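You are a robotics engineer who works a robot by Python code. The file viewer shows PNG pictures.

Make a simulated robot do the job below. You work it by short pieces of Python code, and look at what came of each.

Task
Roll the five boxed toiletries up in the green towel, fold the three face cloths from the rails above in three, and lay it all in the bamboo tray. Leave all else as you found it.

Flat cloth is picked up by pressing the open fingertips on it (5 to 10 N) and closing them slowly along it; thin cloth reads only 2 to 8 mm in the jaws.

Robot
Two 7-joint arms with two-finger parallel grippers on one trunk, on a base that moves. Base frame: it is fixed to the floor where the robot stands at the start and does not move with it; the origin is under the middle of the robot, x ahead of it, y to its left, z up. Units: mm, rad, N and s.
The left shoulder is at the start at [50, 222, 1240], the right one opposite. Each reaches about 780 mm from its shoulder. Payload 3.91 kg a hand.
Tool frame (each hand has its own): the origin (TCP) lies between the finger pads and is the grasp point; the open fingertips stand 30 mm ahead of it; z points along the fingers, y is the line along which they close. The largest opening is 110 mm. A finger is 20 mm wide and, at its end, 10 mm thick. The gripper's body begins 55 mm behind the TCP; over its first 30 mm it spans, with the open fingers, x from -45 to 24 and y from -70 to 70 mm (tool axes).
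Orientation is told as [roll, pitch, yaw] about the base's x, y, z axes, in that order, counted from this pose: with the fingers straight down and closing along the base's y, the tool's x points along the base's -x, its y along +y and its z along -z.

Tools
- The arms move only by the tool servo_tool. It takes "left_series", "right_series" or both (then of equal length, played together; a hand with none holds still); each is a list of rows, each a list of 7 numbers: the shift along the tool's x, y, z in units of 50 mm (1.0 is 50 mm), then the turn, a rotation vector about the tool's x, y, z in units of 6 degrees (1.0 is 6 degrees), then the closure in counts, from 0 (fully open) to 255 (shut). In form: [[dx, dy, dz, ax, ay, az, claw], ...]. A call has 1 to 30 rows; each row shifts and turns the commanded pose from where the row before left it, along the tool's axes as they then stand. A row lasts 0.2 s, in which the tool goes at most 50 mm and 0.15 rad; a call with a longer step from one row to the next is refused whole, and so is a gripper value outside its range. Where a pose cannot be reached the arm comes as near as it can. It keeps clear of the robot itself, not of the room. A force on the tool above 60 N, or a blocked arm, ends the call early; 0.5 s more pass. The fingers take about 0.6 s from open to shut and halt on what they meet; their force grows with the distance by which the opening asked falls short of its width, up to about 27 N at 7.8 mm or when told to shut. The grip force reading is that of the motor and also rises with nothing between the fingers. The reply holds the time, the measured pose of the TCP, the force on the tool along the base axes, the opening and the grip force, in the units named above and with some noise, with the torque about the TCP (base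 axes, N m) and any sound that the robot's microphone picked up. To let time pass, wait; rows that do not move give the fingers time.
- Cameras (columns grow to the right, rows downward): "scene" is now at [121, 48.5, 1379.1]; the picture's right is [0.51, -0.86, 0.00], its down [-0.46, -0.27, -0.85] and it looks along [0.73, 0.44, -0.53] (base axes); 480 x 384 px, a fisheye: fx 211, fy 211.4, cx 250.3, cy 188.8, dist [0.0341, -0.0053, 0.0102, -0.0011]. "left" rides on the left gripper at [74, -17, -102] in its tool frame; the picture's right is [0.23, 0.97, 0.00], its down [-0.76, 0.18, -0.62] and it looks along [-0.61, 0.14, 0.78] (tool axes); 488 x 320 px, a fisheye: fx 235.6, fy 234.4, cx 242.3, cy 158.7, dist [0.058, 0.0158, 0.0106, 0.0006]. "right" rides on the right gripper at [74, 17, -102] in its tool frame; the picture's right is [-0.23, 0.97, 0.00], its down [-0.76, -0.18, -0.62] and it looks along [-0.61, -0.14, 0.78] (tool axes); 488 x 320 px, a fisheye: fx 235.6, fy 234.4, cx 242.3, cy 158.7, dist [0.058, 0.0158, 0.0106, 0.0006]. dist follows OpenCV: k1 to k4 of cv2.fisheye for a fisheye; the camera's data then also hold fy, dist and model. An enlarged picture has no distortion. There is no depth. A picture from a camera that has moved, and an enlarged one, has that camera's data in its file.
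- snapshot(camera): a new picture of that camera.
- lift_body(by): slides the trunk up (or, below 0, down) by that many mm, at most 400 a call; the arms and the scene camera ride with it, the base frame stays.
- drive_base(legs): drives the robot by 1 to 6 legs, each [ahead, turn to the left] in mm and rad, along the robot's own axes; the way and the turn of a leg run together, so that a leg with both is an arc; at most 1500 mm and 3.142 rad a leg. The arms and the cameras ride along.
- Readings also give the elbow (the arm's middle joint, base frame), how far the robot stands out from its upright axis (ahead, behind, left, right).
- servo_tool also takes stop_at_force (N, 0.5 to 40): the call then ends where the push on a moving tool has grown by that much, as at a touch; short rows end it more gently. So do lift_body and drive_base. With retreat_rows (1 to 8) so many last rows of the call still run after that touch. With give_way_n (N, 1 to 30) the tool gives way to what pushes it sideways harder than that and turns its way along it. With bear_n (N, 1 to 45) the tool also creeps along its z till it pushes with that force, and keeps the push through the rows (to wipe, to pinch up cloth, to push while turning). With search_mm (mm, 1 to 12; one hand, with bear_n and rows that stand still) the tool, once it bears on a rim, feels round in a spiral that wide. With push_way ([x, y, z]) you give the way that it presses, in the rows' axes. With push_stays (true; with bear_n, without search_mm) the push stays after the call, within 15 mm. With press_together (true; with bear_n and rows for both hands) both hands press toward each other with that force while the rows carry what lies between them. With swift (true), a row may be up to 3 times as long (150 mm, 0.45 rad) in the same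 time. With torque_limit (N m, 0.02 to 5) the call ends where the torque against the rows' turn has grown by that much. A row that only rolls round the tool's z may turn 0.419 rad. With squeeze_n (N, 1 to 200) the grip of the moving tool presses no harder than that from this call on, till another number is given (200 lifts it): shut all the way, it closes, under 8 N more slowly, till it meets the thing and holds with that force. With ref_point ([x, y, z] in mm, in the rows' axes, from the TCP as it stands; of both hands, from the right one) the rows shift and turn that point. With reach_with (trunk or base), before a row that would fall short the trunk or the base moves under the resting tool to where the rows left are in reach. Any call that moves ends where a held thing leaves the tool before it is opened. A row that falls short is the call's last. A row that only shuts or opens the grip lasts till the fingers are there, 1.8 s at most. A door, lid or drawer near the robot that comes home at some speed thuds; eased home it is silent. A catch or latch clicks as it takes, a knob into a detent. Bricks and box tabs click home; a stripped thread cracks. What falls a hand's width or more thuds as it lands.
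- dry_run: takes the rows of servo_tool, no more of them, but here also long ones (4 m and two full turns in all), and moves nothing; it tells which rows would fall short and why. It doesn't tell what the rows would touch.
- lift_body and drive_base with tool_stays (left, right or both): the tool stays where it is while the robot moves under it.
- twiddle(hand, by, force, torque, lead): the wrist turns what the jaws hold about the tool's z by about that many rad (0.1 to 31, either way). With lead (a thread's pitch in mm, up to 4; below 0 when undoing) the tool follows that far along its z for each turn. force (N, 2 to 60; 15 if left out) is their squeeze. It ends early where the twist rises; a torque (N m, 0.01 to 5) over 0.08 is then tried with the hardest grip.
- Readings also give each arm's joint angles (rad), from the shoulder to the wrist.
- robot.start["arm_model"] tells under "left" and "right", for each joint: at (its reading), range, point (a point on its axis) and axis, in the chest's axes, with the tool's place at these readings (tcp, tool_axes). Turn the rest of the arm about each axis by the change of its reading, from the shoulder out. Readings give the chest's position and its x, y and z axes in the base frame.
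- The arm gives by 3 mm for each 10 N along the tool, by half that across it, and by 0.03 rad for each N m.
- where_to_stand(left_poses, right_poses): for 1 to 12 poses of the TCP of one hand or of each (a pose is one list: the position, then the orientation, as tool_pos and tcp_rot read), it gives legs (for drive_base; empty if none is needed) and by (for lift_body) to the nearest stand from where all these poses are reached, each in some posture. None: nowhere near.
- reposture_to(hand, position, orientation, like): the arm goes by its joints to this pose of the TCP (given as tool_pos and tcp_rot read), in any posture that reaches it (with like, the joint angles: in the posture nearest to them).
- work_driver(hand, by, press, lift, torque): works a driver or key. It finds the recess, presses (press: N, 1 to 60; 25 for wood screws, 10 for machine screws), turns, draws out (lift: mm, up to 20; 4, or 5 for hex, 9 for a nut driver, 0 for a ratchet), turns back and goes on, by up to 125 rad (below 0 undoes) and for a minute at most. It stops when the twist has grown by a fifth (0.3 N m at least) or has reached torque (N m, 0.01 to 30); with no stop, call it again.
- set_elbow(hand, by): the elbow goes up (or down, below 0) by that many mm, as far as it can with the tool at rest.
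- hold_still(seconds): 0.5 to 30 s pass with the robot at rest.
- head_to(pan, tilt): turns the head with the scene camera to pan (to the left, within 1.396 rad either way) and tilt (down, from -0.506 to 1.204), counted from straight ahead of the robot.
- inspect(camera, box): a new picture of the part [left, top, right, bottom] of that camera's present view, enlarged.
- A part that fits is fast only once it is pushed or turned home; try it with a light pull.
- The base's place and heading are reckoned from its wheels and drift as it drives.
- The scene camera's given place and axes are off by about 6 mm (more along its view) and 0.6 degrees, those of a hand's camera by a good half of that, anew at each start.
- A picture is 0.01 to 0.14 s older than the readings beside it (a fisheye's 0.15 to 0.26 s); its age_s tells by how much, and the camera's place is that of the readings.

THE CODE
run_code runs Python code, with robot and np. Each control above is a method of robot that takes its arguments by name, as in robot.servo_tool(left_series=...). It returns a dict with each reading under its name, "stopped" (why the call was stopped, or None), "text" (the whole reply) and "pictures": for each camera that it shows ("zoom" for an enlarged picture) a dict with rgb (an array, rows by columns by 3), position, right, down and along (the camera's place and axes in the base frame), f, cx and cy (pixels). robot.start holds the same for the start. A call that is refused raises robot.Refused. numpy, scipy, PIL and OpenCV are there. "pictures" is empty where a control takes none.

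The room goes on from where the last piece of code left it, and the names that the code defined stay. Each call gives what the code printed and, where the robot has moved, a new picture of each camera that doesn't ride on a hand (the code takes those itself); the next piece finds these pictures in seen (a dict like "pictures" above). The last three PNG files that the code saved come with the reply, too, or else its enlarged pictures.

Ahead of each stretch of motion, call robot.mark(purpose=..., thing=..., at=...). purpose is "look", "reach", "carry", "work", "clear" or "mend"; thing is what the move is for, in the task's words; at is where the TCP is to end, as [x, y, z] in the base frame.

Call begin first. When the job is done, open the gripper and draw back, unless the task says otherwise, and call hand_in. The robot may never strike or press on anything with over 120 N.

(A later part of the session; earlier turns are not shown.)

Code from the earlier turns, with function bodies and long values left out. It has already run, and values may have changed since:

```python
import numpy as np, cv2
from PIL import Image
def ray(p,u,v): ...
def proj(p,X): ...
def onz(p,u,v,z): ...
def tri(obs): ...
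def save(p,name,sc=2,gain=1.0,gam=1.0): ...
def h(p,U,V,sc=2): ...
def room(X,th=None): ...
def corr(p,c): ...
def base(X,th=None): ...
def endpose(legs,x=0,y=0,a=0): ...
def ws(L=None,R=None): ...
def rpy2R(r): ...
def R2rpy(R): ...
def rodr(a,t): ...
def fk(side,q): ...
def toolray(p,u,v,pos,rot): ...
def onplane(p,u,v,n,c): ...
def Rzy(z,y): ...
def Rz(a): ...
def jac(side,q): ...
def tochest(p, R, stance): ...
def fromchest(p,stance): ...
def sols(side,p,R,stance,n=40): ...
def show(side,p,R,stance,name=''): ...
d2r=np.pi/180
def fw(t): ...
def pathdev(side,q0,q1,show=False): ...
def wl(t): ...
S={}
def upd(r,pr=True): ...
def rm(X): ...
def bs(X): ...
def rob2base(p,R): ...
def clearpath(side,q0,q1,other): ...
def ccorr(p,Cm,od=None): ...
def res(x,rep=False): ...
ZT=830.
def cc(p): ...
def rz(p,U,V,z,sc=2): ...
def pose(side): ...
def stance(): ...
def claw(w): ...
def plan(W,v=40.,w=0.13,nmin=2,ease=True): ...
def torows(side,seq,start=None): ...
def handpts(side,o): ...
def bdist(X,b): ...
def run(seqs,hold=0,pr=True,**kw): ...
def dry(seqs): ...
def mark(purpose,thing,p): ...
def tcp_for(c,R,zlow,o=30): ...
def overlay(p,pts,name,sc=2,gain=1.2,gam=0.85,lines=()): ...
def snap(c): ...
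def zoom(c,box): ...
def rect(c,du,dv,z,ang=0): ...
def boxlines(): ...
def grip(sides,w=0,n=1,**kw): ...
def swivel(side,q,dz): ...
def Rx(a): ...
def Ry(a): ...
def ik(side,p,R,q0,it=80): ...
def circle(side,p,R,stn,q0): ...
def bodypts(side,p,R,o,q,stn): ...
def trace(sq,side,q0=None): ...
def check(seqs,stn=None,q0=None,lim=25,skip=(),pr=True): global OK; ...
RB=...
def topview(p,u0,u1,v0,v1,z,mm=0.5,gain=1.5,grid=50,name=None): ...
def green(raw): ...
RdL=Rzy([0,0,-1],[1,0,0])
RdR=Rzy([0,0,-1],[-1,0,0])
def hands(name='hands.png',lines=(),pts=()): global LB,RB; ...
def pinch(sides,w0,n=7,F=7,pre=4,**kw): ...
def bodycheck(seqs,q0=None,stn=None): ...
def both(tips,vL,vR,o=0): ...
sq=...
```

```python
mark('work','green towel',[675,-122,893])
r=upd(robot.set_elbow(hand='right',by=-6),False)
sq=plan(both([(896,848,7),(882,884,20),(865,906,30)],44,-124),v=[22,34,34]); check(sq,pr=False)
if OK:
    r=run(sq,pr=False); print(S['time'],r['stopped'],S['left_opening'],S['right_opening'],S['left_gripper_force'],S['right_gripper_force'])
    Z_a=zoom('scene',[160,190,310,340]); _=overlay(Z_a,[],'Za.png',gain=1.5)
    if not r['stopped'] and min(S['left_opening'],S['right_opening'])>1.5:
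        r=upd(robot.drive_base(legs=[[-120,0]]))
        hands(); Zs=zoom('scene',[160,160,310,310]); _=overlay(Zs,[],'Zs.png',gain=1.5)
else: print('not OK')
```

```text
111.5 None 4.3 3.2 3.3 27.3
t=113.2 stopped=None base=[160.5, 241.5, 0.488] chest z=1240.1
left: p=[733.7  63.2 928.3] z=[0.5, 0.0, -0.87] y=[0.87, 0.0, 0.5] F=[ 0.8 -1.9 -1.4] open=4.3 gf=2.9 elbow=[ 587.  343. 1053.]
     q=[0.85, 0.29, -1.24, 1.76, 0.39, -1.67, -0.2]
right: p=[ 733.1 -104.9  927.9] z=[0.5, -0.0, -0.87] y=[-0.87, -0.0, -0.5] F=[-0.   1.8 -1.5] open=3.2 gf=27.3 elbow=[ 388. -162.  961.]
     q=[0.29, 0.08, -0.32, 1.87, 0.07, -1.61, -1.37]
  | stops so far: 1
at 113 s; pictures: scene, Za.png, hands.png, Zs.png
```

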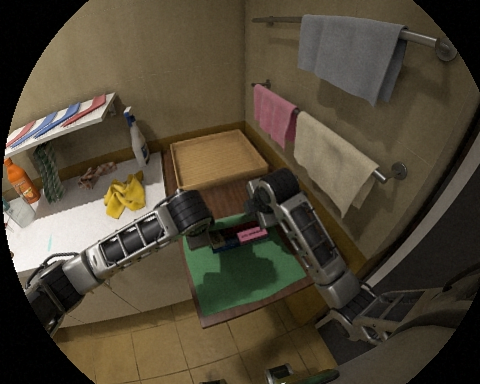

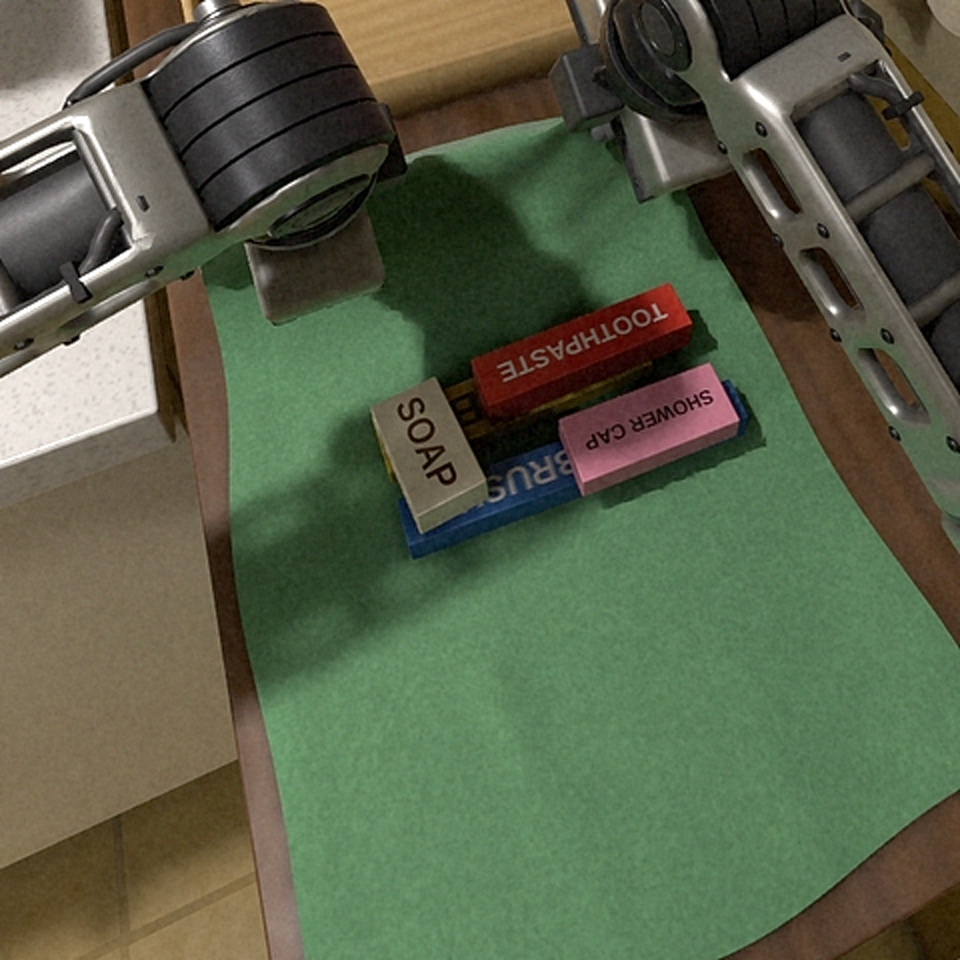

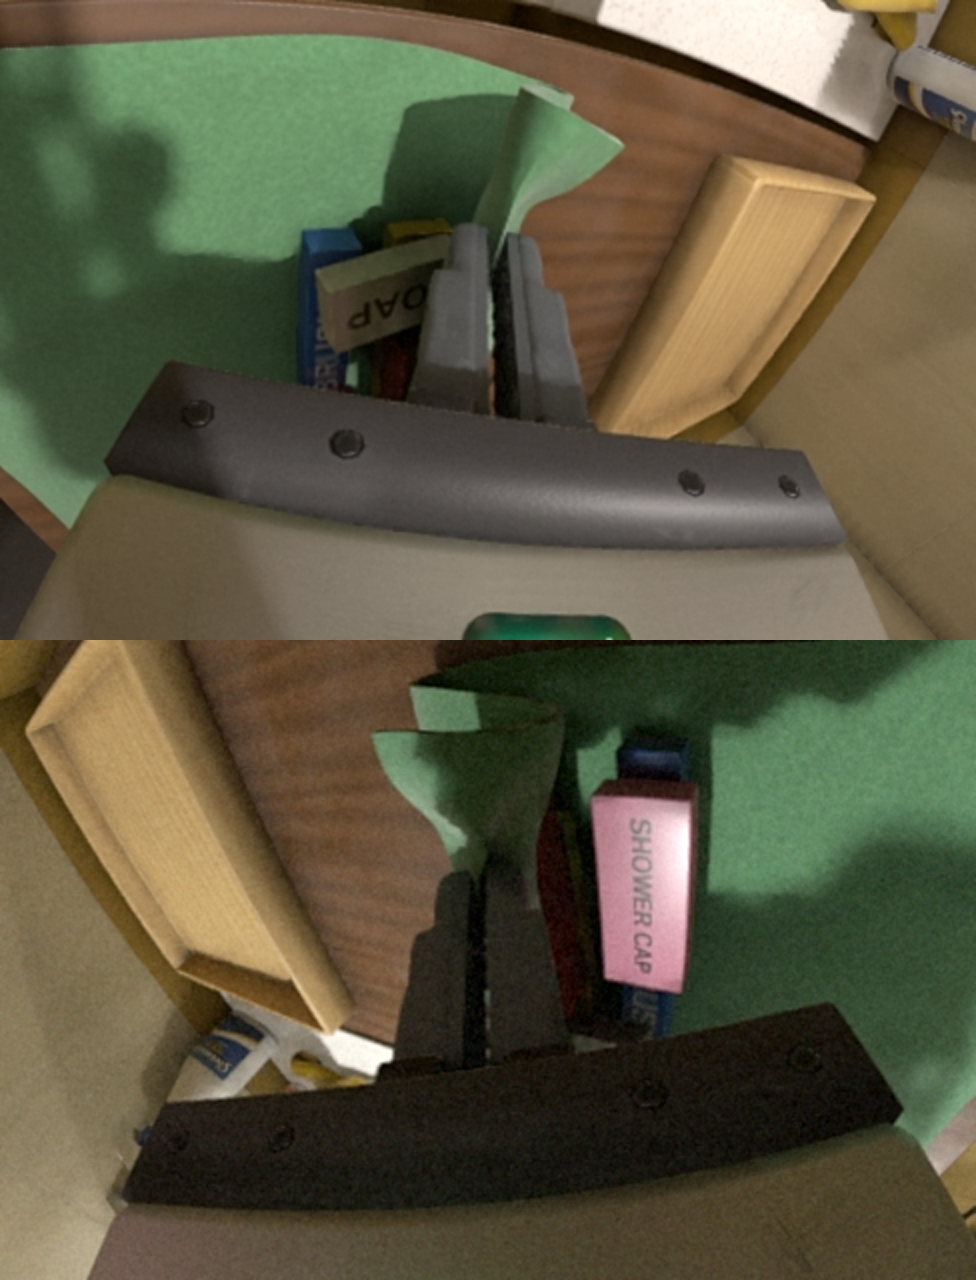

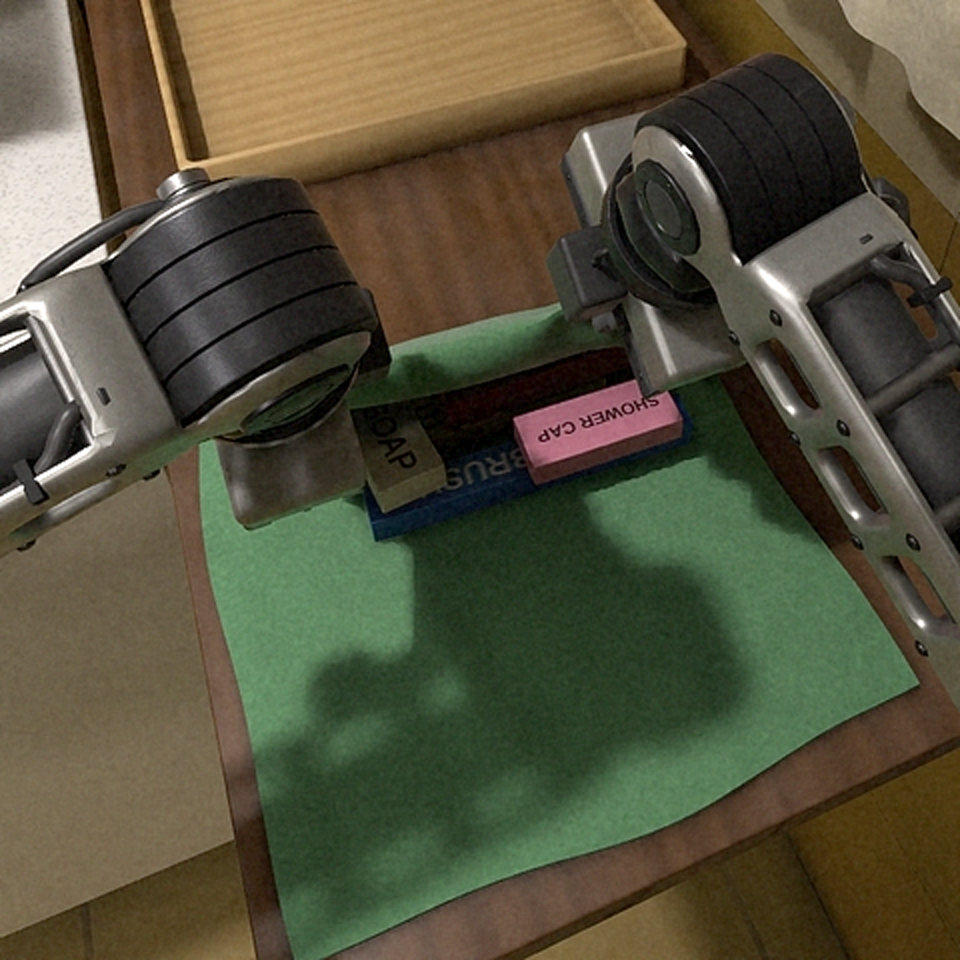

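```python
print('brush bottom',rz(Zs,376,541,833),rz(Zs,694,437,833))
print('cap',[rz(Zs,*x,863).round(1).tolist() for x in((514,418),(533,467),(683,421))])
print('soap',[rz(Zs,*x,863).round(1).tolist() for x in((383,499),(443,474))])
print('towel NR',rz(Zs,919,685,833))
for n,H,c in(('brush',19,[(400,503),(412,543),(748,419),(733,380)]),('paste',33,[(472,362),(490,408),(692,324),(671,283)])):
    print('earlier',n,[rz(Z_a,*x,ZT+H).round(1).tolist() for x in c])
print('fold L',rz(LB,573,97,845),'R',rz(RB,411,686-640,845))
```

```text
brush bottom [706.   37.8 833. ] [ 700.5 -135.   833. ]
cap [[728.2, -44.0, 863.0], [697.6, -42.8, 863.0], [693.8, -123.0, 863.0]]
soap [[708.4, 30.1, 863.0], [710.6, -0.7, 863.0]]
towel NR [ 543.6 -170.   833. ]
earlier brush [[728.2, 38.7, 849.0], [709.2, 38.4, 849.0], [701.6, -129.7, 849.0], [722.3, -132.6, 849.0]]
earlier paste [[774.5, -12.5, 863.0], [748.7, -13.0, 863.0], [751.3, -123.0, 863.0], [776.9, -123.6, 863.0]]
fold L [814.8 104.  845. ] R [ 798.3 -166.9  845. ]
at 113 s; pictures: none, as the robot has not moved
```

```python
sq=plan(both([(800,906,30),(858,882,27),(897,840,23)],48,-120),v=[44,44,36]); q=check(sq); dry(sq)
# soap pick by its ends with the left hand, allowing for the creep
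cs=np.array([731.,13.]); PS=np.array([cs[0],cs[1],ZT+19+4+30])
W2={'left':[([890,48,895],Ry(-20*d2r)@RdL,70),([790,25,918],Ry(-6*d2r)@RdL,90),(PS+[0,0,18],RdL,90)],
    'right':[([890,-120,892],Ry(-23*d2r)@RdR,40),([860,-120,915],Ry(-28*d2r)@RdR,40),([840,-120,925],Ry(-30*d2r)@RdR,40)]}
check(W2,q0=q)
```

```text
left rows 6 ikerr 0.0 margin 0.37 J 6 q [1.03, -0.01, -1.15, 0.74, 0.59, -1.17, -0.65] elbow [ 610.  248. 1094.]
     {('tip', 'table'): (6.1, 5)}
right rows 6 ikerr 0.0 margin 0.34 J 2 q [0.84, -0.06, -0.29, 0.76, 0.14, -1.19, -1.48] elbow [ 524. -142. 1057.]
     {('cam', 'cream'): (20.5, 1), ('tip', 'table'): (6.1, 5)}
dry: every row is in reach
left rows 3 ikerr 0.0001 margin 0.3 J 6 q [0.92, 0.04, -1.08, 1.24, 0.8, -1.7, -0.44] elbow [ 595.  267. 1066.]
     {('tip', 'table'): (21.4, 0)}
right rows 3 ikerr 0.0 margin 0.34 J 2 q [0.61, 0.02, -0.3, 1.36, 0.12, -1.41, -1.43] elbow [ 471. -157. 1006.]
     {('tip', 'table'): (22.7, 0), ('cam', 'cream'): (22.2, 2)}
at 113 s; pictures: scene
```

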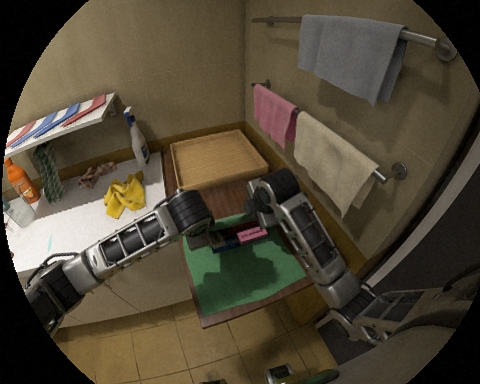

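```python
mark('mend','green towel',[885,-120,868])
r=run(sq,pr=False); print(S['time'],r['stopped'])
r=grip(['left','right'],36)
W2={'left':[([884,48,893],Ry(-21*d2r)@RdL,60),([790,25,916],Ry(-7*d2r)@RdL,92),(PS+[0,0,18],RdL,92)],
    'right':[([884,-120,893],Ry(-23*d2r)@RdR,40),([780,-120,918],Ry(-24*d2r)@RdR,40),([660,-120,915],Ry(-22*d2r)@RdR,36)]}
sq=plan(W2,v=[30,46,46]); check(sq); bodycheck(sq)
if OK and not r['stopped']:
    mark('mend','soap box',PS); r=run(sq)
hands(); Zs=zoom('scene',[160,160,310,310]); _=overlay(Zs,[],'Zs.png',gain=1.5)
```

```text
115.0 None
left rows 9 ikerr 0.0001 margin 0.3 J 6 q [0.91, 0.02, -1.07, 1.22, 0.78, -1.71, -0.45] elbow [ 592.  265. 1065.]
     {('tip', 'table'): (11.5, 0)}
right rows 9 ikerr 0.0 margin 0.24 J 6 q [0.15, 0.17, -0.3, 2.06, 0.14, -1.77, -1.35] elbow [ 343. -181.  952.]
     {('tip', 'table'): (13.6, 0), ('cam', 'cream'): (22.2, 5)}
  torso left {}
  torso right {}
t=118.1 stopped=None base=[157.9, 242.6, 0.493] chest z=1240.2
left: p=[731.3  13.1 899. ] z=[-0.0, 0.0, -1.0] y=[1.0, -0.0, -0.0] F=[0.5 1.4 1.8] open=92.1 gf=0.1 elbow=[ 595.  267. 1067.]
     q=[0.92, 0.04, -1.09, 1.23, 0.8, -1.7, -0.45]
right: p=[ 659.  -119.9  913.3] z=[0.37, 0.0, -0.93] y=[-0.93, -0.0, -0.37] F=[ 0.7 -0.2 -1.6] open=36.7 gf=0.0 elbow=[ 342. -175.  950.]
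     q=[0.14, 0.14, -0.29, 2.06, 0.13, -1.77, -1.37]
  | left joints allow a turn about the tool's z of: [2.618, -3.84] | right joints allow a turn about the tool's z of: [0.524, -3.142] | stops so far: 1
   err {'left': [0.3, 0.1, -2.0], 'right': [-1.0, 0.1, -1.7]}
at 118 s; pictures: scene, hands.png, Zs.png
```

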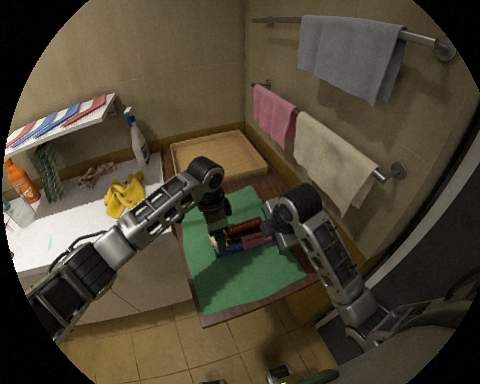

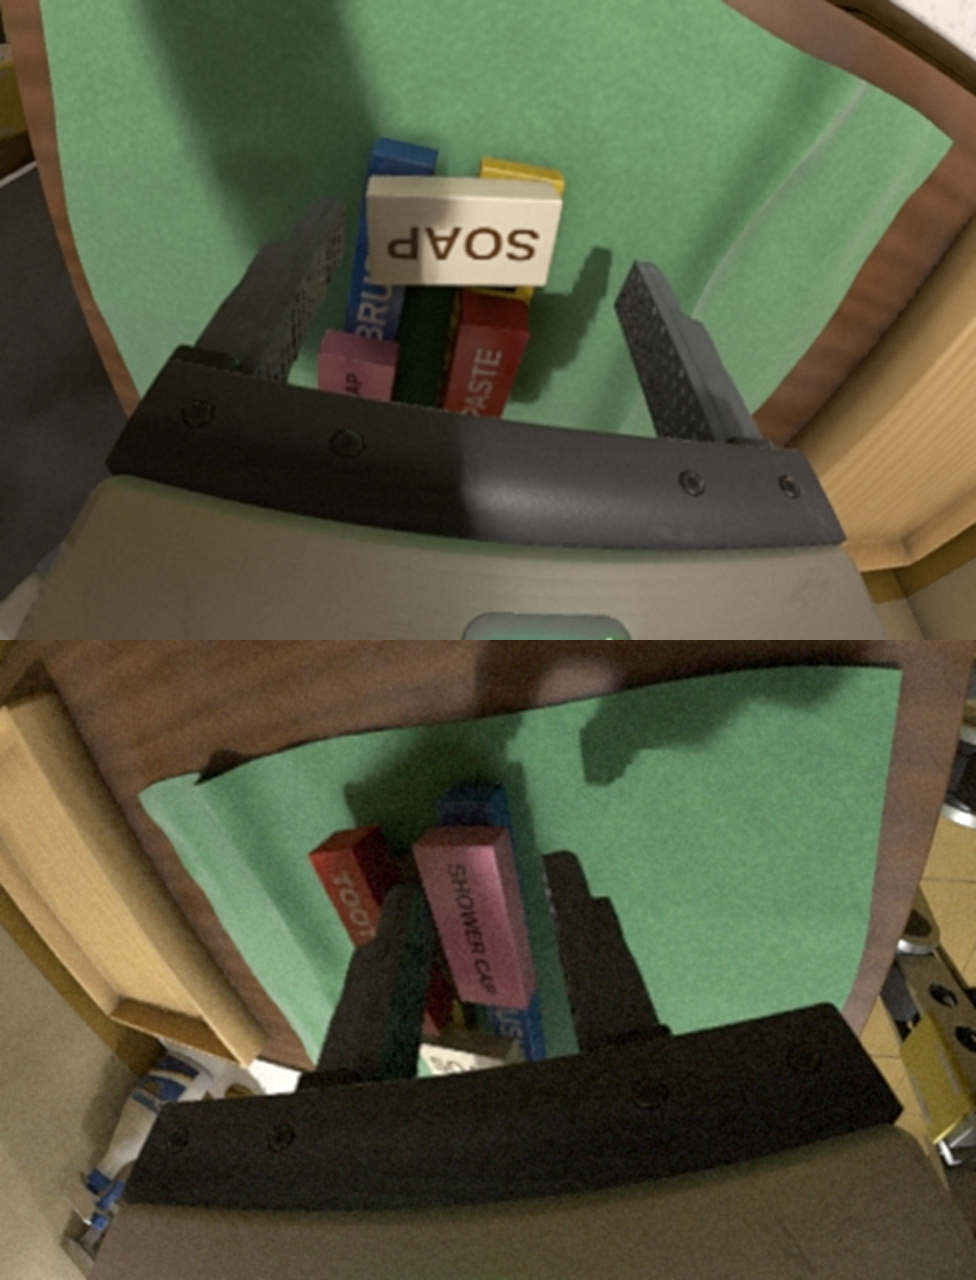

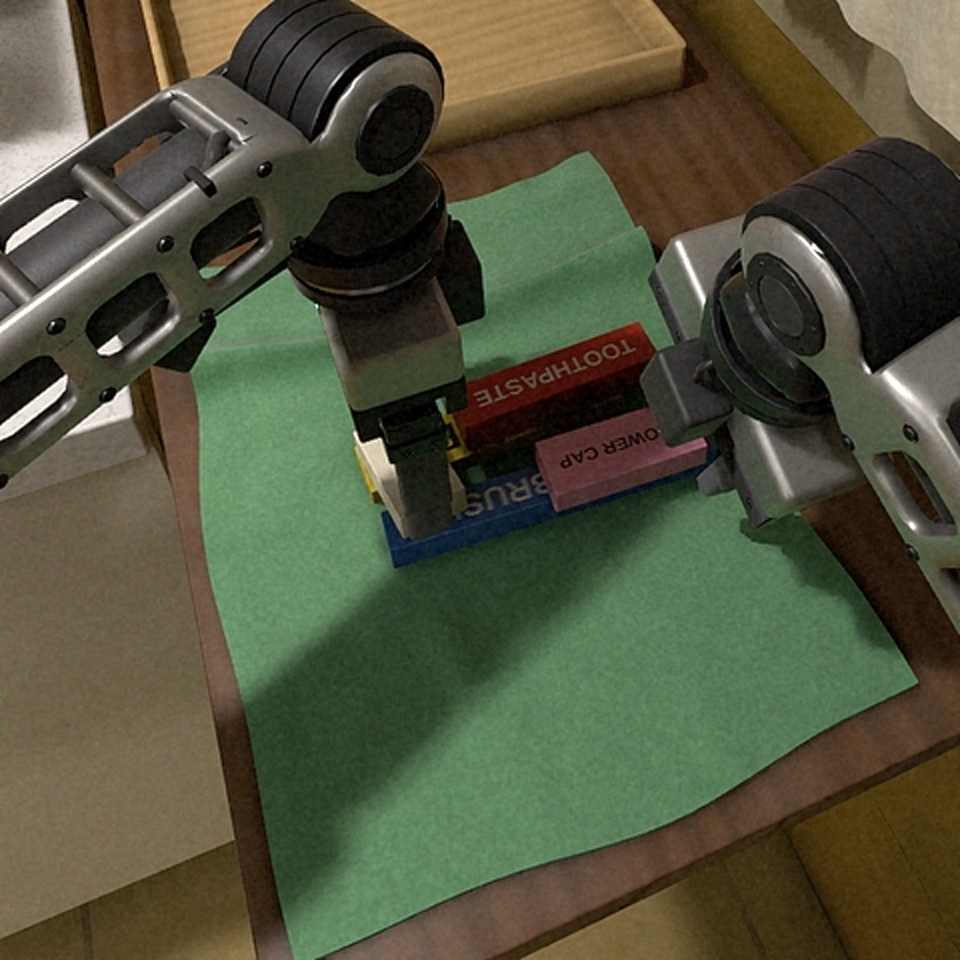

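```python
T=np.array([rz(LB,*x,862) for x in((367,195),(561,198),(547,286),(369,284))]); print(T,T.mean(0))
b0=rz(Zs,394,568,833); print('brush NL bottom',b0, 'comb left',rz(LB,482,168,845),rz(LB,564,182,845),'brush left',rz(LB,372,153,849),rz(LB,436,162,849))
cs=T.mean(0)[:2]+[-3,-1]
PS=np.array([cs[0],cs[1],ZT+19+4.5+30]); vs=b0[1]-2+4+17.5
sq=plan({'left':[(PS,RdL,90)]},v=12,ease=False); r=run(sq,pr=False); print(pose('left')[0],S['left_wrist_force'],r['stopped'])
r=grip(['left'],0,squeeze_n=15); print(S['time'],S['left_opening'],S['left_gripper_force'])
if 58<S['left_opening']<70:
    PS2=np.array([cs[0]-2,vs,ZT+3+7.5+30])
    sq=plan({'left':[(PS+[0,3,6],RdL,0),([PS2[0],vs+1,PS[2]+4],RdL,0),(PS2,RdL,0)]},v=[12,30,12]); r=run(sq,pr=False); print(pose('left')[0],S['left_wrist_force'],r['stopped'])
    r=grip(['left'],80); print(S['time'])
hands(); Zs=zoom('scene',[160,160,310,310]); _=overlay(Zs,[],'Zs.png',gain=1.5)
```

```text
[[689.3  21.  862. ]
 [750.   33.3 862. ]
 [755.5  -0.5 862. ]
 [692.9 -13.8 862. ]] [721.9  10.  862. ]
brush NL bottom [688.3  33.5 833. ] comb left [724.6  31.2 845. ] [753.6  32.9 845. ] brush left [687.1  30.6 849. ] [708.8  31.6 849. ]
[718.9   8.7 883.3] [0.3, 1.3, 1.9] None
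120.8 64.0 13.1
[717.7  53.3 871. ] [-1.4, 1.4, 0.8] None
122.7
at 123 s; pictures: scene, hands.png, Zs.png
```

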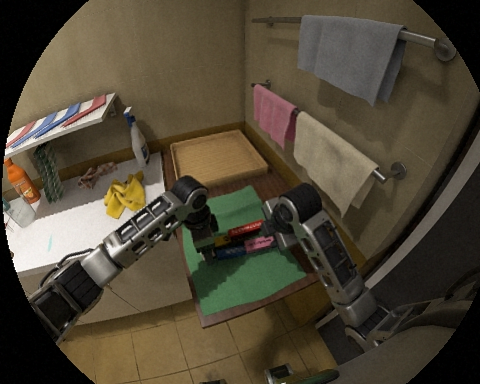

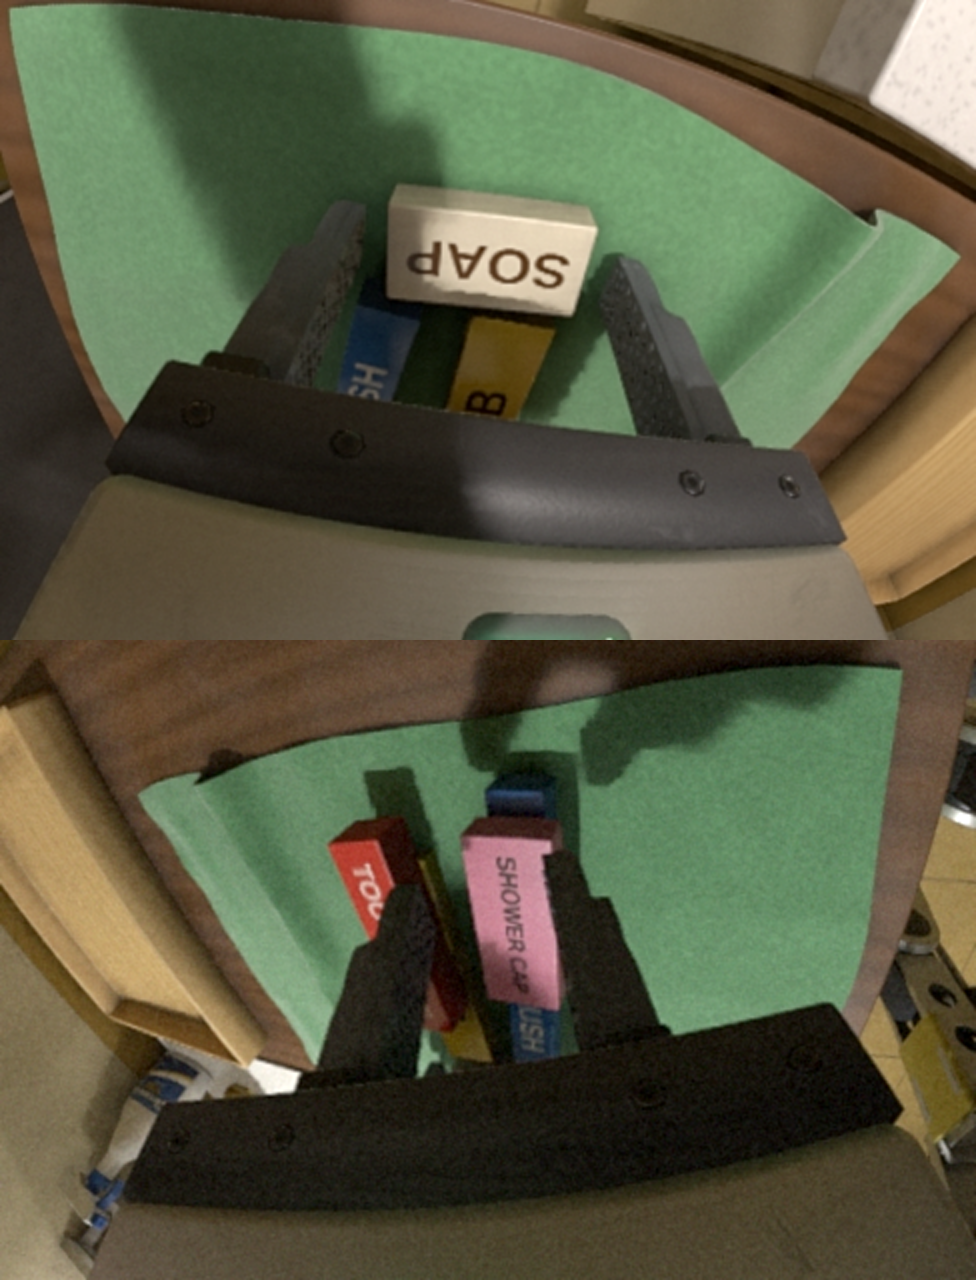

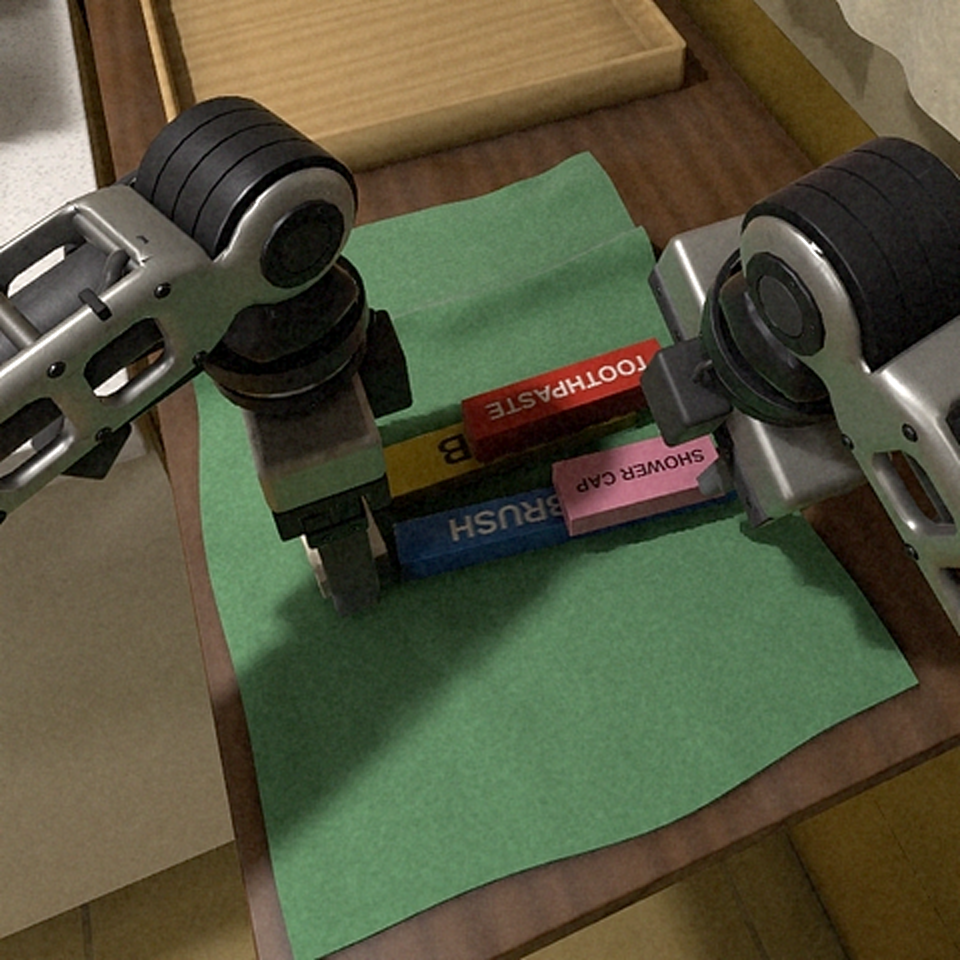

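```python
Ra=RB; La=LB
r=upd(robot.hold_still(seconds=1.5),False); print(S['time'])
Rb_=snap('right'); Lb_=snap('left')
def blend(a,b):
    g1=cv2.cvtColor(a['rgb'],cv2.COLOR_RGB2GRAY); g2=cv2.cvtColor(b['rgb'],cv2.COLOR_RGB2GRAY)
    return cv2.resize(np.clip(np.dstack([g1,g2,g2])*1.4,0,255).astype(np.uint8),None,fx=2,fy=2,interpolation=cv2.INTER_CUBIC)
Image.fromarray(np.vstack([blend(La,Lb_),blend(Ra,Rb_)])).save('diff.png')
```

```text
124.2
at 124 s; pictures: scene, diff.png
```

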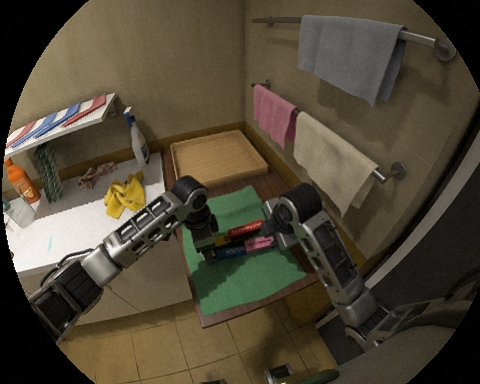

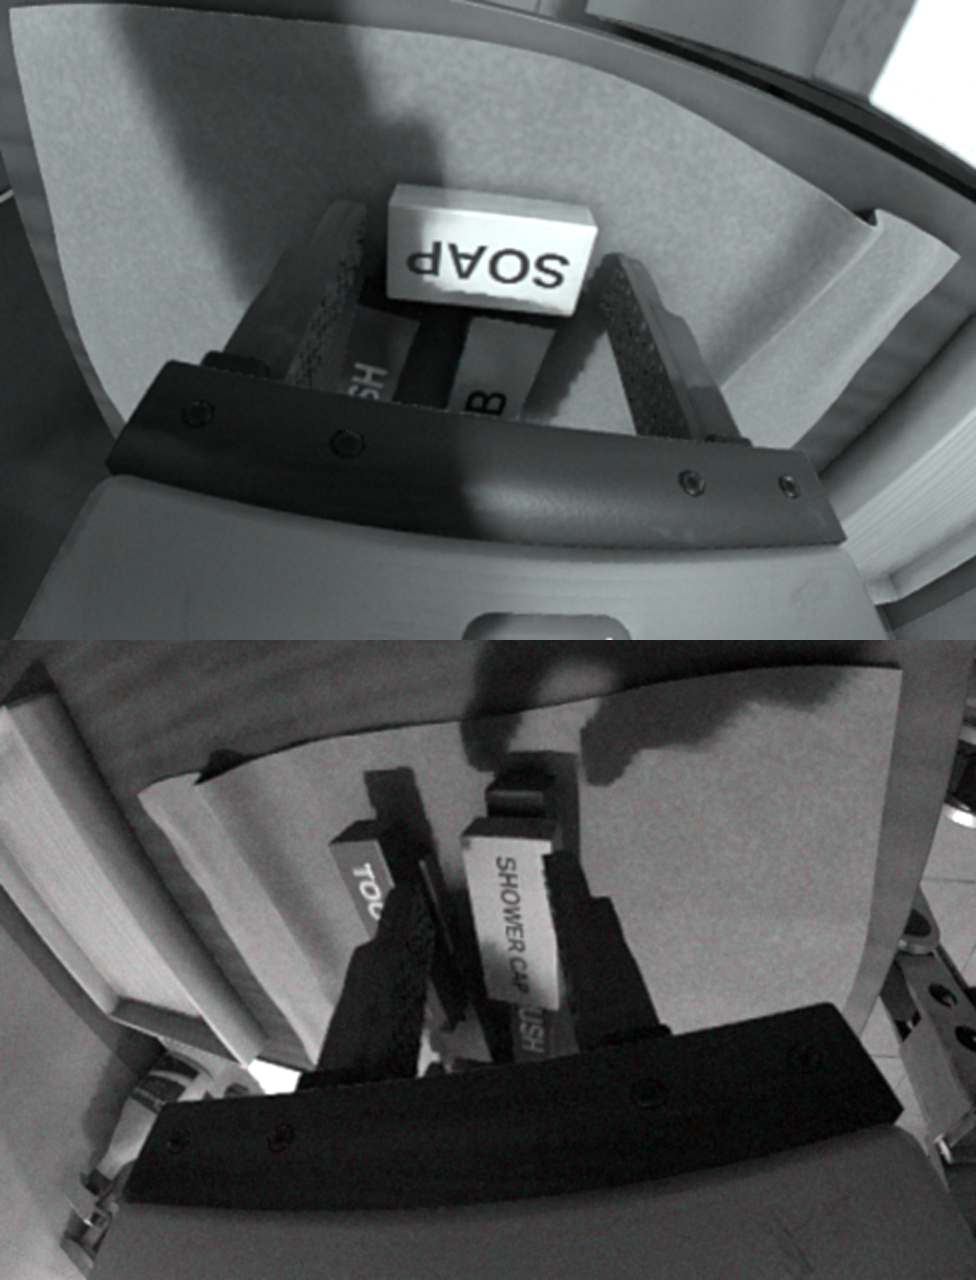

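```python
print('brush NL bottom',rz(Zs,403,580,833))
print('brush R top',rz(RB,489,812-640,849),rz(RB,545,812-640,849),'bottom',rz(RB,500,776-640,833),rz(RB,555,778-640,833))
print('cap',[rz(RB,x,y-640,863).round(1).tolist() for x,y in((463,838),(545,838),(493,1002),(558,1010))])
print('paste',[rz(RB,x,y-640,863).round(1).tolist() for x,y in((332,843),(382,838))],[rz(Zs,*x,863).round(1).tolist() for x in((462,398),(477,432),(656,339))])
print('comb left',rz(LB,470,316,845),rz(LB,555,326,845))
print('soap',[rz(LB,*x,849).round(1).tolist() for x in((389,208),(596,228),(573,317),(388,298))])
print('towel',rz(LB,12,8,833),rz(RB,901,670-640,833),rz(RB,140,794-640,833),rz(LB,958,257,833),rz(Zs,588,152,833))
raw,U,V=topview(Zs,500,980,-240,150,833,name='tv.png'); g=green(cv2.GaussianBlur(raw,(5,5),0))
for v in(90,70,50,30,-35,-100,-120,-140,-160):
    j=np.argmin(abs(V[0]-v)); print(v,U[g[:,j],j].min(),U[g[:,j],j].max())
```

```text
brush NL bottom [680.5  31.1 833. ]
brush R top [ 678.6 -133.   849. ] [ 657.2 -131.6  849. ] bottom [ 678.1 -141.3  833. ] [ 656.3 -138.6  833. ]
cap [[684.2, -129.5, 863.0], [654.0, -128.1, 863.0], [692.6, -45.4, 863.0], [661.2, -44.7, 863.0]]
paste [[746.1, -131.8, 863.0], [719.3, -131.9, 863.0]] [[749.6, -23.3, 863.0], [726.9, -23.8, 863.0], [746.7, -132.8, 863.0]]
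comb left [716.6  28.5 845. ] [746.6  31.  845. ]
soap [[684.9, 65.2, 849.0], [745.4, 72.8, 849.0], [749.9, 39.2, 849.0], [688.3, 32.8, 849.0]]
towel [544.2 110.6 833. ] [ 540.2 -172.6  833. ] [ 934.8 -173.5  833. ] [922.9 102.6 833. ] [ 931.5 -170.2  833. ]
90 543.5 907.0
70 543.5 946.5
50 543.5 911.5
30 542.5 943.0
-35 535.5 919.0
-100 540.5 918.5
-120 543.0 921.0
-140 543.5 924.0
-160 544.0 930.5
at 124 s; pictures: tv.png
```

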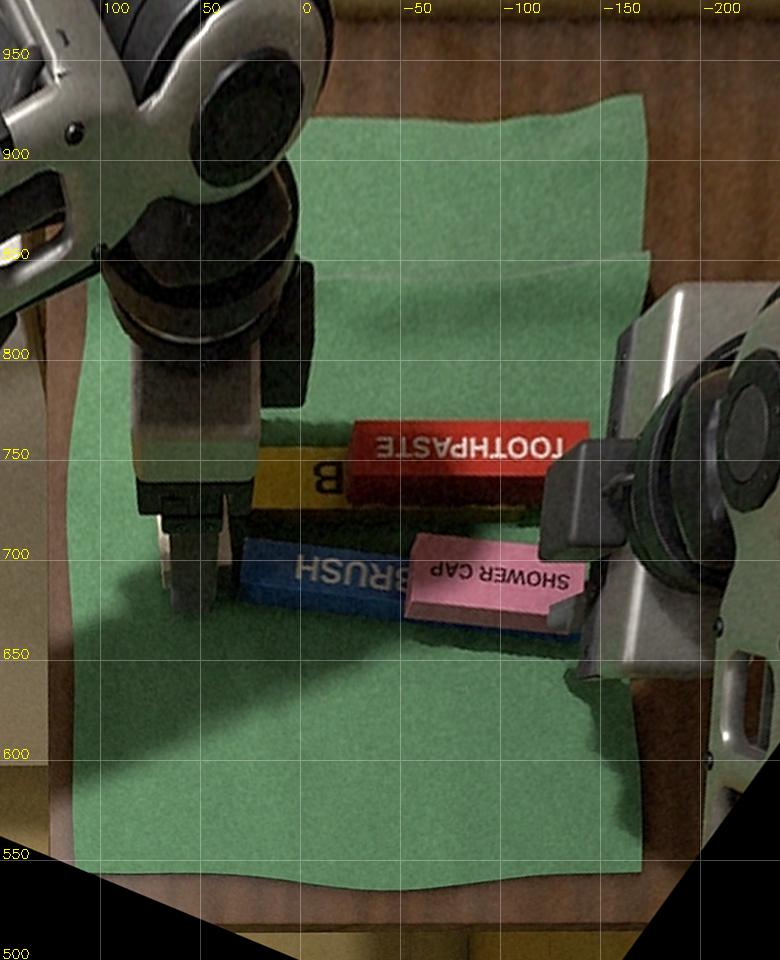

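```python
pl=pose('left')[0]
W={'left':[(pl+[0,0,22],RdL,80),([640,52,897],Ry(-6*d2r)@RdL,50),([572,50,880],Ry(-3*d2r)@RdL,34),([565,50,869],RdL,34)],
   'right':[([672,-108,912],Ry(-16*d2r)@RdR,80),([698,-88,903],Ry(-6*d2r)@RdR,108),([703,-85,888],RdR,108),([703,-85,867],RdR,108)]}
sq=plan(W,v=[20,40,35,14]); q=check(sq); bodycheck(sq); dry(sq); print(OK)
sq2={'right':[([700,-85,895],Ry(-6*d2r)@RdR,75),([640,-105,895],Ry(-14*d2r)@RdR,50),([580,-120,878],Ry(-8*d2r)@RdR,34),([565,-120,866],RdR,34)]}
check(sq2,q0=q); bodycheck(sq2,q0=q)
```

```text
left rows 9 ikerr 0.0001 margin 0.15 J 6 q [0.6, 0.22, -1.23, 1.87, 0.66, -1.83, -0.07] elbow [ 533.  331. 1001.]
     {('tip', 'table'): (9.0, 8)}
right rows 9 ikerr 0.0 margin 0.1 J 6 q [0.54, 0.19, -0.6, 1.51, 0.46, -1.85, -1.12] elbow [ 445. -199.  996.]
     {('tip', 'table'): (7.0, 8)}
  torso left {}
  torso right {}
dry: every row is in reach
False
right rows 4 ikerr 0.0 margin 0.1 J 6 q [0.15, 0.48, -0.55, 2.08, 0.52, -1.91, -0.99] elbow [ 328. -264.  977.]
     {('tip', 'table'): (6.0, 3)}
  torso right {}
at 124 s; pictures: scene
```

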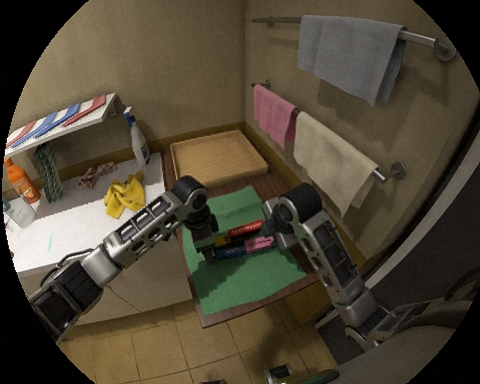

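```python
def Rr(t,side=0): return Rx(side*d2r)@Ry(-t*d2r)@RdR
def Rl(t,side=0): return Rx(side*d2r)@Ry(-t*d2r)@RdL
def tipto(u,v,z,R): return np.array([u,v,z],float)-30*R[:,2]
for sd in(0,12):
    W={'right':[(tipto(684,-106,884,Rr(18,sd*.4)),Rr(18,sd*.4),80),(tipto(703,-86,876,Rr(8,sd)),Rr(8,sd),108),(tipto(703,-85,858,Rr(4,sd)),Rr(4,sd),108),(tipto(703,-85,839,Rr(2,sd)),Rr(2,sd),108)]}
    sq=plan(W,v=[20,40,35,14]); print(sd); trace(sq,'right'); q=check(sq)
    sq2={'right':[(tipto(703,-85,870,Rr(8,sd)),Rr(8,sd),75),(tipto(640,-105,870,Rr(18,sd)),Rr(18,sd),50),(tipto(580,-120,850,Rr(12,sd)),Rr(12,sd),34),(tipto(565,-120,836,Rr(3,sd)),Rr(3,sd),34)]}
    trace(sq2,'right',q['right'])
```

```text
0
[ 665. -114.  913.] [0.17, 0.13, -0.3, 2.02, 0.12, -1.8, -1.36] [ 354. -171.  952.] 0.0
[ 679. -102.  912.] [0.25, 0.09, -0.33, 1.93, 0.12, -1.86, -1.35] [ 378. -161.  957.] 0.0
[698. -87. 907.] [0.42, 0.13, -0.45, 1.74, 0.27, -1.91, -1.21] [ 421. -180.  977.] 0.0
[701. -85. 882.] [0.45, 0.11, -0.46, 1.6, 0.29, -1.9, -1.23] [ 430. -173.  981.] 0.0
[702. -85. 871.] [0.45, 0.1, -0.46, 1.56, 0.29, -1.88, -1.23] [ 430. -172.  981.] 0.0
[702. -85. 869.] [0.46, 0.1, -0.46, 1.55, 0.29, -1.88, -1.24] [ 431. -172.  981.] 0.0
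right rows 6 ikerr 0.0 margin 0.1 J 6 q [0.46, 0.1, -0.46, 1.55, 0.29, -1.88, -1.24] elbow [ 431. -172.  981.]
     {('tip', 'table'): (6.8, 5)}
[699. -85. 900.] [0.43, 0.13, -0.46, 1.71, 0.27, -1.9, -1.21] [ 422. -178.  978.] 0.0
[ 631. -105.  899.] [0.13, 0.28, -0.44, 2.1, 0.22, -1.79, -1.18] [ 333. -211.  957.] 0.0
[ 574. -120.  879.] [-0.02, 0.35, -0.39, 2.2, 0.26, -1.82, -1.17] [ 288. -225.  958.] 0.0
[ 563. -120.  866.] [0.06, 0.41, -0.46, 2.12, 0.4, -1.91, -1.09] [ 308. -242.  965.] 0.0
12
[ 665. -115.  913.] [0.17, 0.13, -0.28, 2.02, 0.16, -1.79, -1.37] [ 352. -171.  952.] 0.0
[ 677. -107.  912.] [0.22, 0.09, -0.25, 1.95, 0.21, -1.82, -1.37] [ 370. -163.  955.] 0.0
[691. -97. 910.] [0.31, 0.05, -0.23, 1.82, 0.27, -1.87, -1.38] [ 395. -155.  962.] 0.0
[700. -92. 902.] [0.37, 0.04, -0.22, 1.7, 0.34, -1.9, -1.38] [ 413. -155.  970.] 0.0
[701. -91. 878.] [0.39, 0.04, -0.23, 1.59, 0.34, -1.88, -1.4] [ 418. -154.  972.] 0.0
[702. -91. 870.] [0.39, 0.03, -0.23, 1.56, 0.34, -1.86, -1.4] [ 418. -154.  972.] 0.0
[702. -91. 868.] [0.39, 0.03, -0.23, 1.55, 0.34, -1.86, -1.41] [ 419. -154.  973.] 0.0
right rows 7 ikerr 0.0 margin 0.1 J 6 q [0.39, 0.03, -0.23, 1.55, 0.34, -1.86, -1.41] elbow [ 419. -154.  973.]
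     {('tip', 'table'): (4.7, 6)}
[699. -91. 899.] [0.36, 0.04, -0.22, 1.71, 0.33, -1.88, -1.38] [ 409. -155.  968.] 0.0
[ 631. -111.  898.] [0.04, 0.13, -0.16, 2.09, 0.33, -1.76, -1.39] [ 315. -168.  946.] 0.0
[ 574. -126.  879.] [-0.11, 0.18, -0.11, 2.18, 0.39, -1.81, -1.41] [ 269. -179.  947.] 0.0
[ 563. -126.  865.] [-0.05, 0.24, -0.16, 2.1, 0.46, -1.91, -1.35] [ 285. -197.  950.] 0.0
at 124 s; pictures: none, as the robot has not moved
```

```python
def T_(u,v,z,R,o): return (tipto(u,v,z,R),R,o)
W={'right':[T_(642,-100,872,Rr(22),4),T_(640,-88,841,Rr(20),0),T_(673,-88,840,Rr(20),0),T_(650,-94,846,Rr(20),0),T_(585,-118,849,Rr(12),34),T_(566,-121,838,Rr(2),34)],
   'left':[(pl+[0,0,20],RdL,80),T_(690,53,868,Rl(5),70),T_(640,52,866,Rl(8),50),T_(610,51,860,Rl(8),40),T_(580,50,849,Rl(5),34),T_(566,50,838,Rl(0),34)]}
sq=plan(W,v=[20,24,14,24,36,16]); q=check(sq); bodycheck(sq); dry(sq); trace(sq,'right')
```

```text
right rows 13 ikerr 0.0 margin 0.1 J 6 q [0.11, 0.45, -0.5, 2.1, 0.46, -1.91, -1.04] elbow [ 318. -255.  971.]
     {('tip', 'table'): (6.6, 6)}
left rows 13 ikerr 0.0001 margin 0.17 J 6 q [0.6, 0.22, -1.23, 1.86, 0.66, -1.83, -0.08] elbow [ 532.  331. 1001.]
     {('tip', 'table'): (8.0, 12)}
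  torso right {'fore': (38, 5)}
  torso left {}
dry: every row is in reach
[ 649. -115.  912.] [0.11, 0.15, -0.3, 2.1, 0.11, -1.78, -1.36] [ 333. -173.  949.] 0.0
[ 635. -106.  906.] [0.05, 0.15, -0.33, 2.14, 0.08, -1.76, -1.34] [ 317. -170.  946.] 0.0
[630. -95. 890.] [0.02, 0.14, -0.36, 2.11, 0.05, -1.72, -1.32] [ 309. -166.  945.] 0.0
[630. -88. 869.] [0.01, 0.13, -0.38, 2.05, 0.04, -1.67, -1.31] [ 306. -162.  944.] 0.0
[636. -88. 869.] [0.03, 0.12, -0.38, 2.03, 0.04, -1.67, -1.31] [ 312. -161.  944.] 0.0
[649. -88. 868.] [0.07, 0.11, -0.37, 1.98, 0.04, -1.66, -1.32] [ 323. -159.  945.] 0.0
[660. -88. 868.] [0.1, 0.1, -0.37, 1.94, 0.05, -1.66, -1.32] [ 333. -158.  947.] 0.0
[660. -89. 869.] [0.1, 0.1, -0.37, 1.94, 0.05, -1.66, -1.32] [ 334. -158.  947.] 0.0
[638. -95. 874.] [0.04, 0.13, -0.36, 2.03, 0.06, -1.69, -1.32] [ 315. -164.  945.] 0.0
[ 601. -109.  877.] [-0.03, 0.17, -0.32, 2.13, 0.1, -1.79, -1.34] [ 294. -173.  945.] 0.0
[ 575. -119.  878.] [-0.05, 0.19, -0.29, 2.18, 0.14, -1.89, -1.35] [ 285. -178.  946.] 0.0
[ 566. -121.  872.] [0.06, 0.4, -0.45, 2.14, 0.38, -1.91, -1.1] [ 307. -240.  964.] 0.0
[ 565. -121.  868.] [0.11, 0.45, -0.5, 2.1, 0.46, -1.91, -1.04] [ 318. -255.  971.] 0.0
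at 124 s; pictures: scene
```

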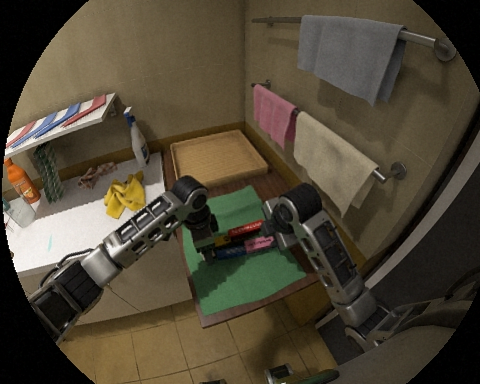

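```python
W={'right':[T_(638,-100,874,Rr(22),0),T_(634,-88,842,Rr(20),0),T_(672,-88,840.5,Rr(20),0),T_(672.5,-88,840.5,Rr(20),0),T_(648,-94,847,Rr(20),0),T_(580,-119,848,Rr(11),34)],
   'left':[(pl+[0,0,20],RdL,80),T_(690,53,868,Rl(5),70),T_(640,52,866,Rl(8),50),T_(634,52,865,Rl(8),48),T_(606,51,858,Rl(7),36),T_(572,50,846,Rl(2),34)]}
sq=plan(W,v=[16,22,14,12,24,36]); q=check(sq,pr=False)
mark('mend','toothbrush box',tipto(672,-88,840,Rr(20))); r=run(sq)
hands(); Zs=zoom('scene',[160,180,320,340]); _=overlay(Zs,[],'Zs.png',gain=1.5)
```

```text
t=127.3 stopped=None base=[157.9, 242.6, 0.493] chest z=1240.4
left: p=[570.5  50.3 875.7] z=[0.04, -0.0, -1.0] y=[1.0, -0.0, 0.04] F=[ 1.4 -0.1  0.7] open=34.8 gf=0.1 elbow=[ 535.  331. 1003.]
     q=[0.61, 0.22, -1.23, 1.89, 0.63, -1.84, -0.07]
right: p=[ 574.9 -119.1  877.7] z=[0.19, -0.01, -0.98] y=[-0.98, -0.0, -0.19] F=[-0.5  1.4 -1.8] open=34.3 gf=0.1 elbow=[ 282. -179.  946.]
     q=[-0.06, 0.19, -0.3, 2.18, 0.13, -1.87, -1.35]
  | left joints allow a turn about the tool's z of: [3.491, -3.491] | right joints allow a turn about the tool's z of: [0.524, -2.618] | stops so far: 1
   err {'right': [0.6, -0.1, 0.3], 'left': [-0.5, 0.3, -0.3]}
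at 127 s; pictures: scene, hands.png, Zs.png
```

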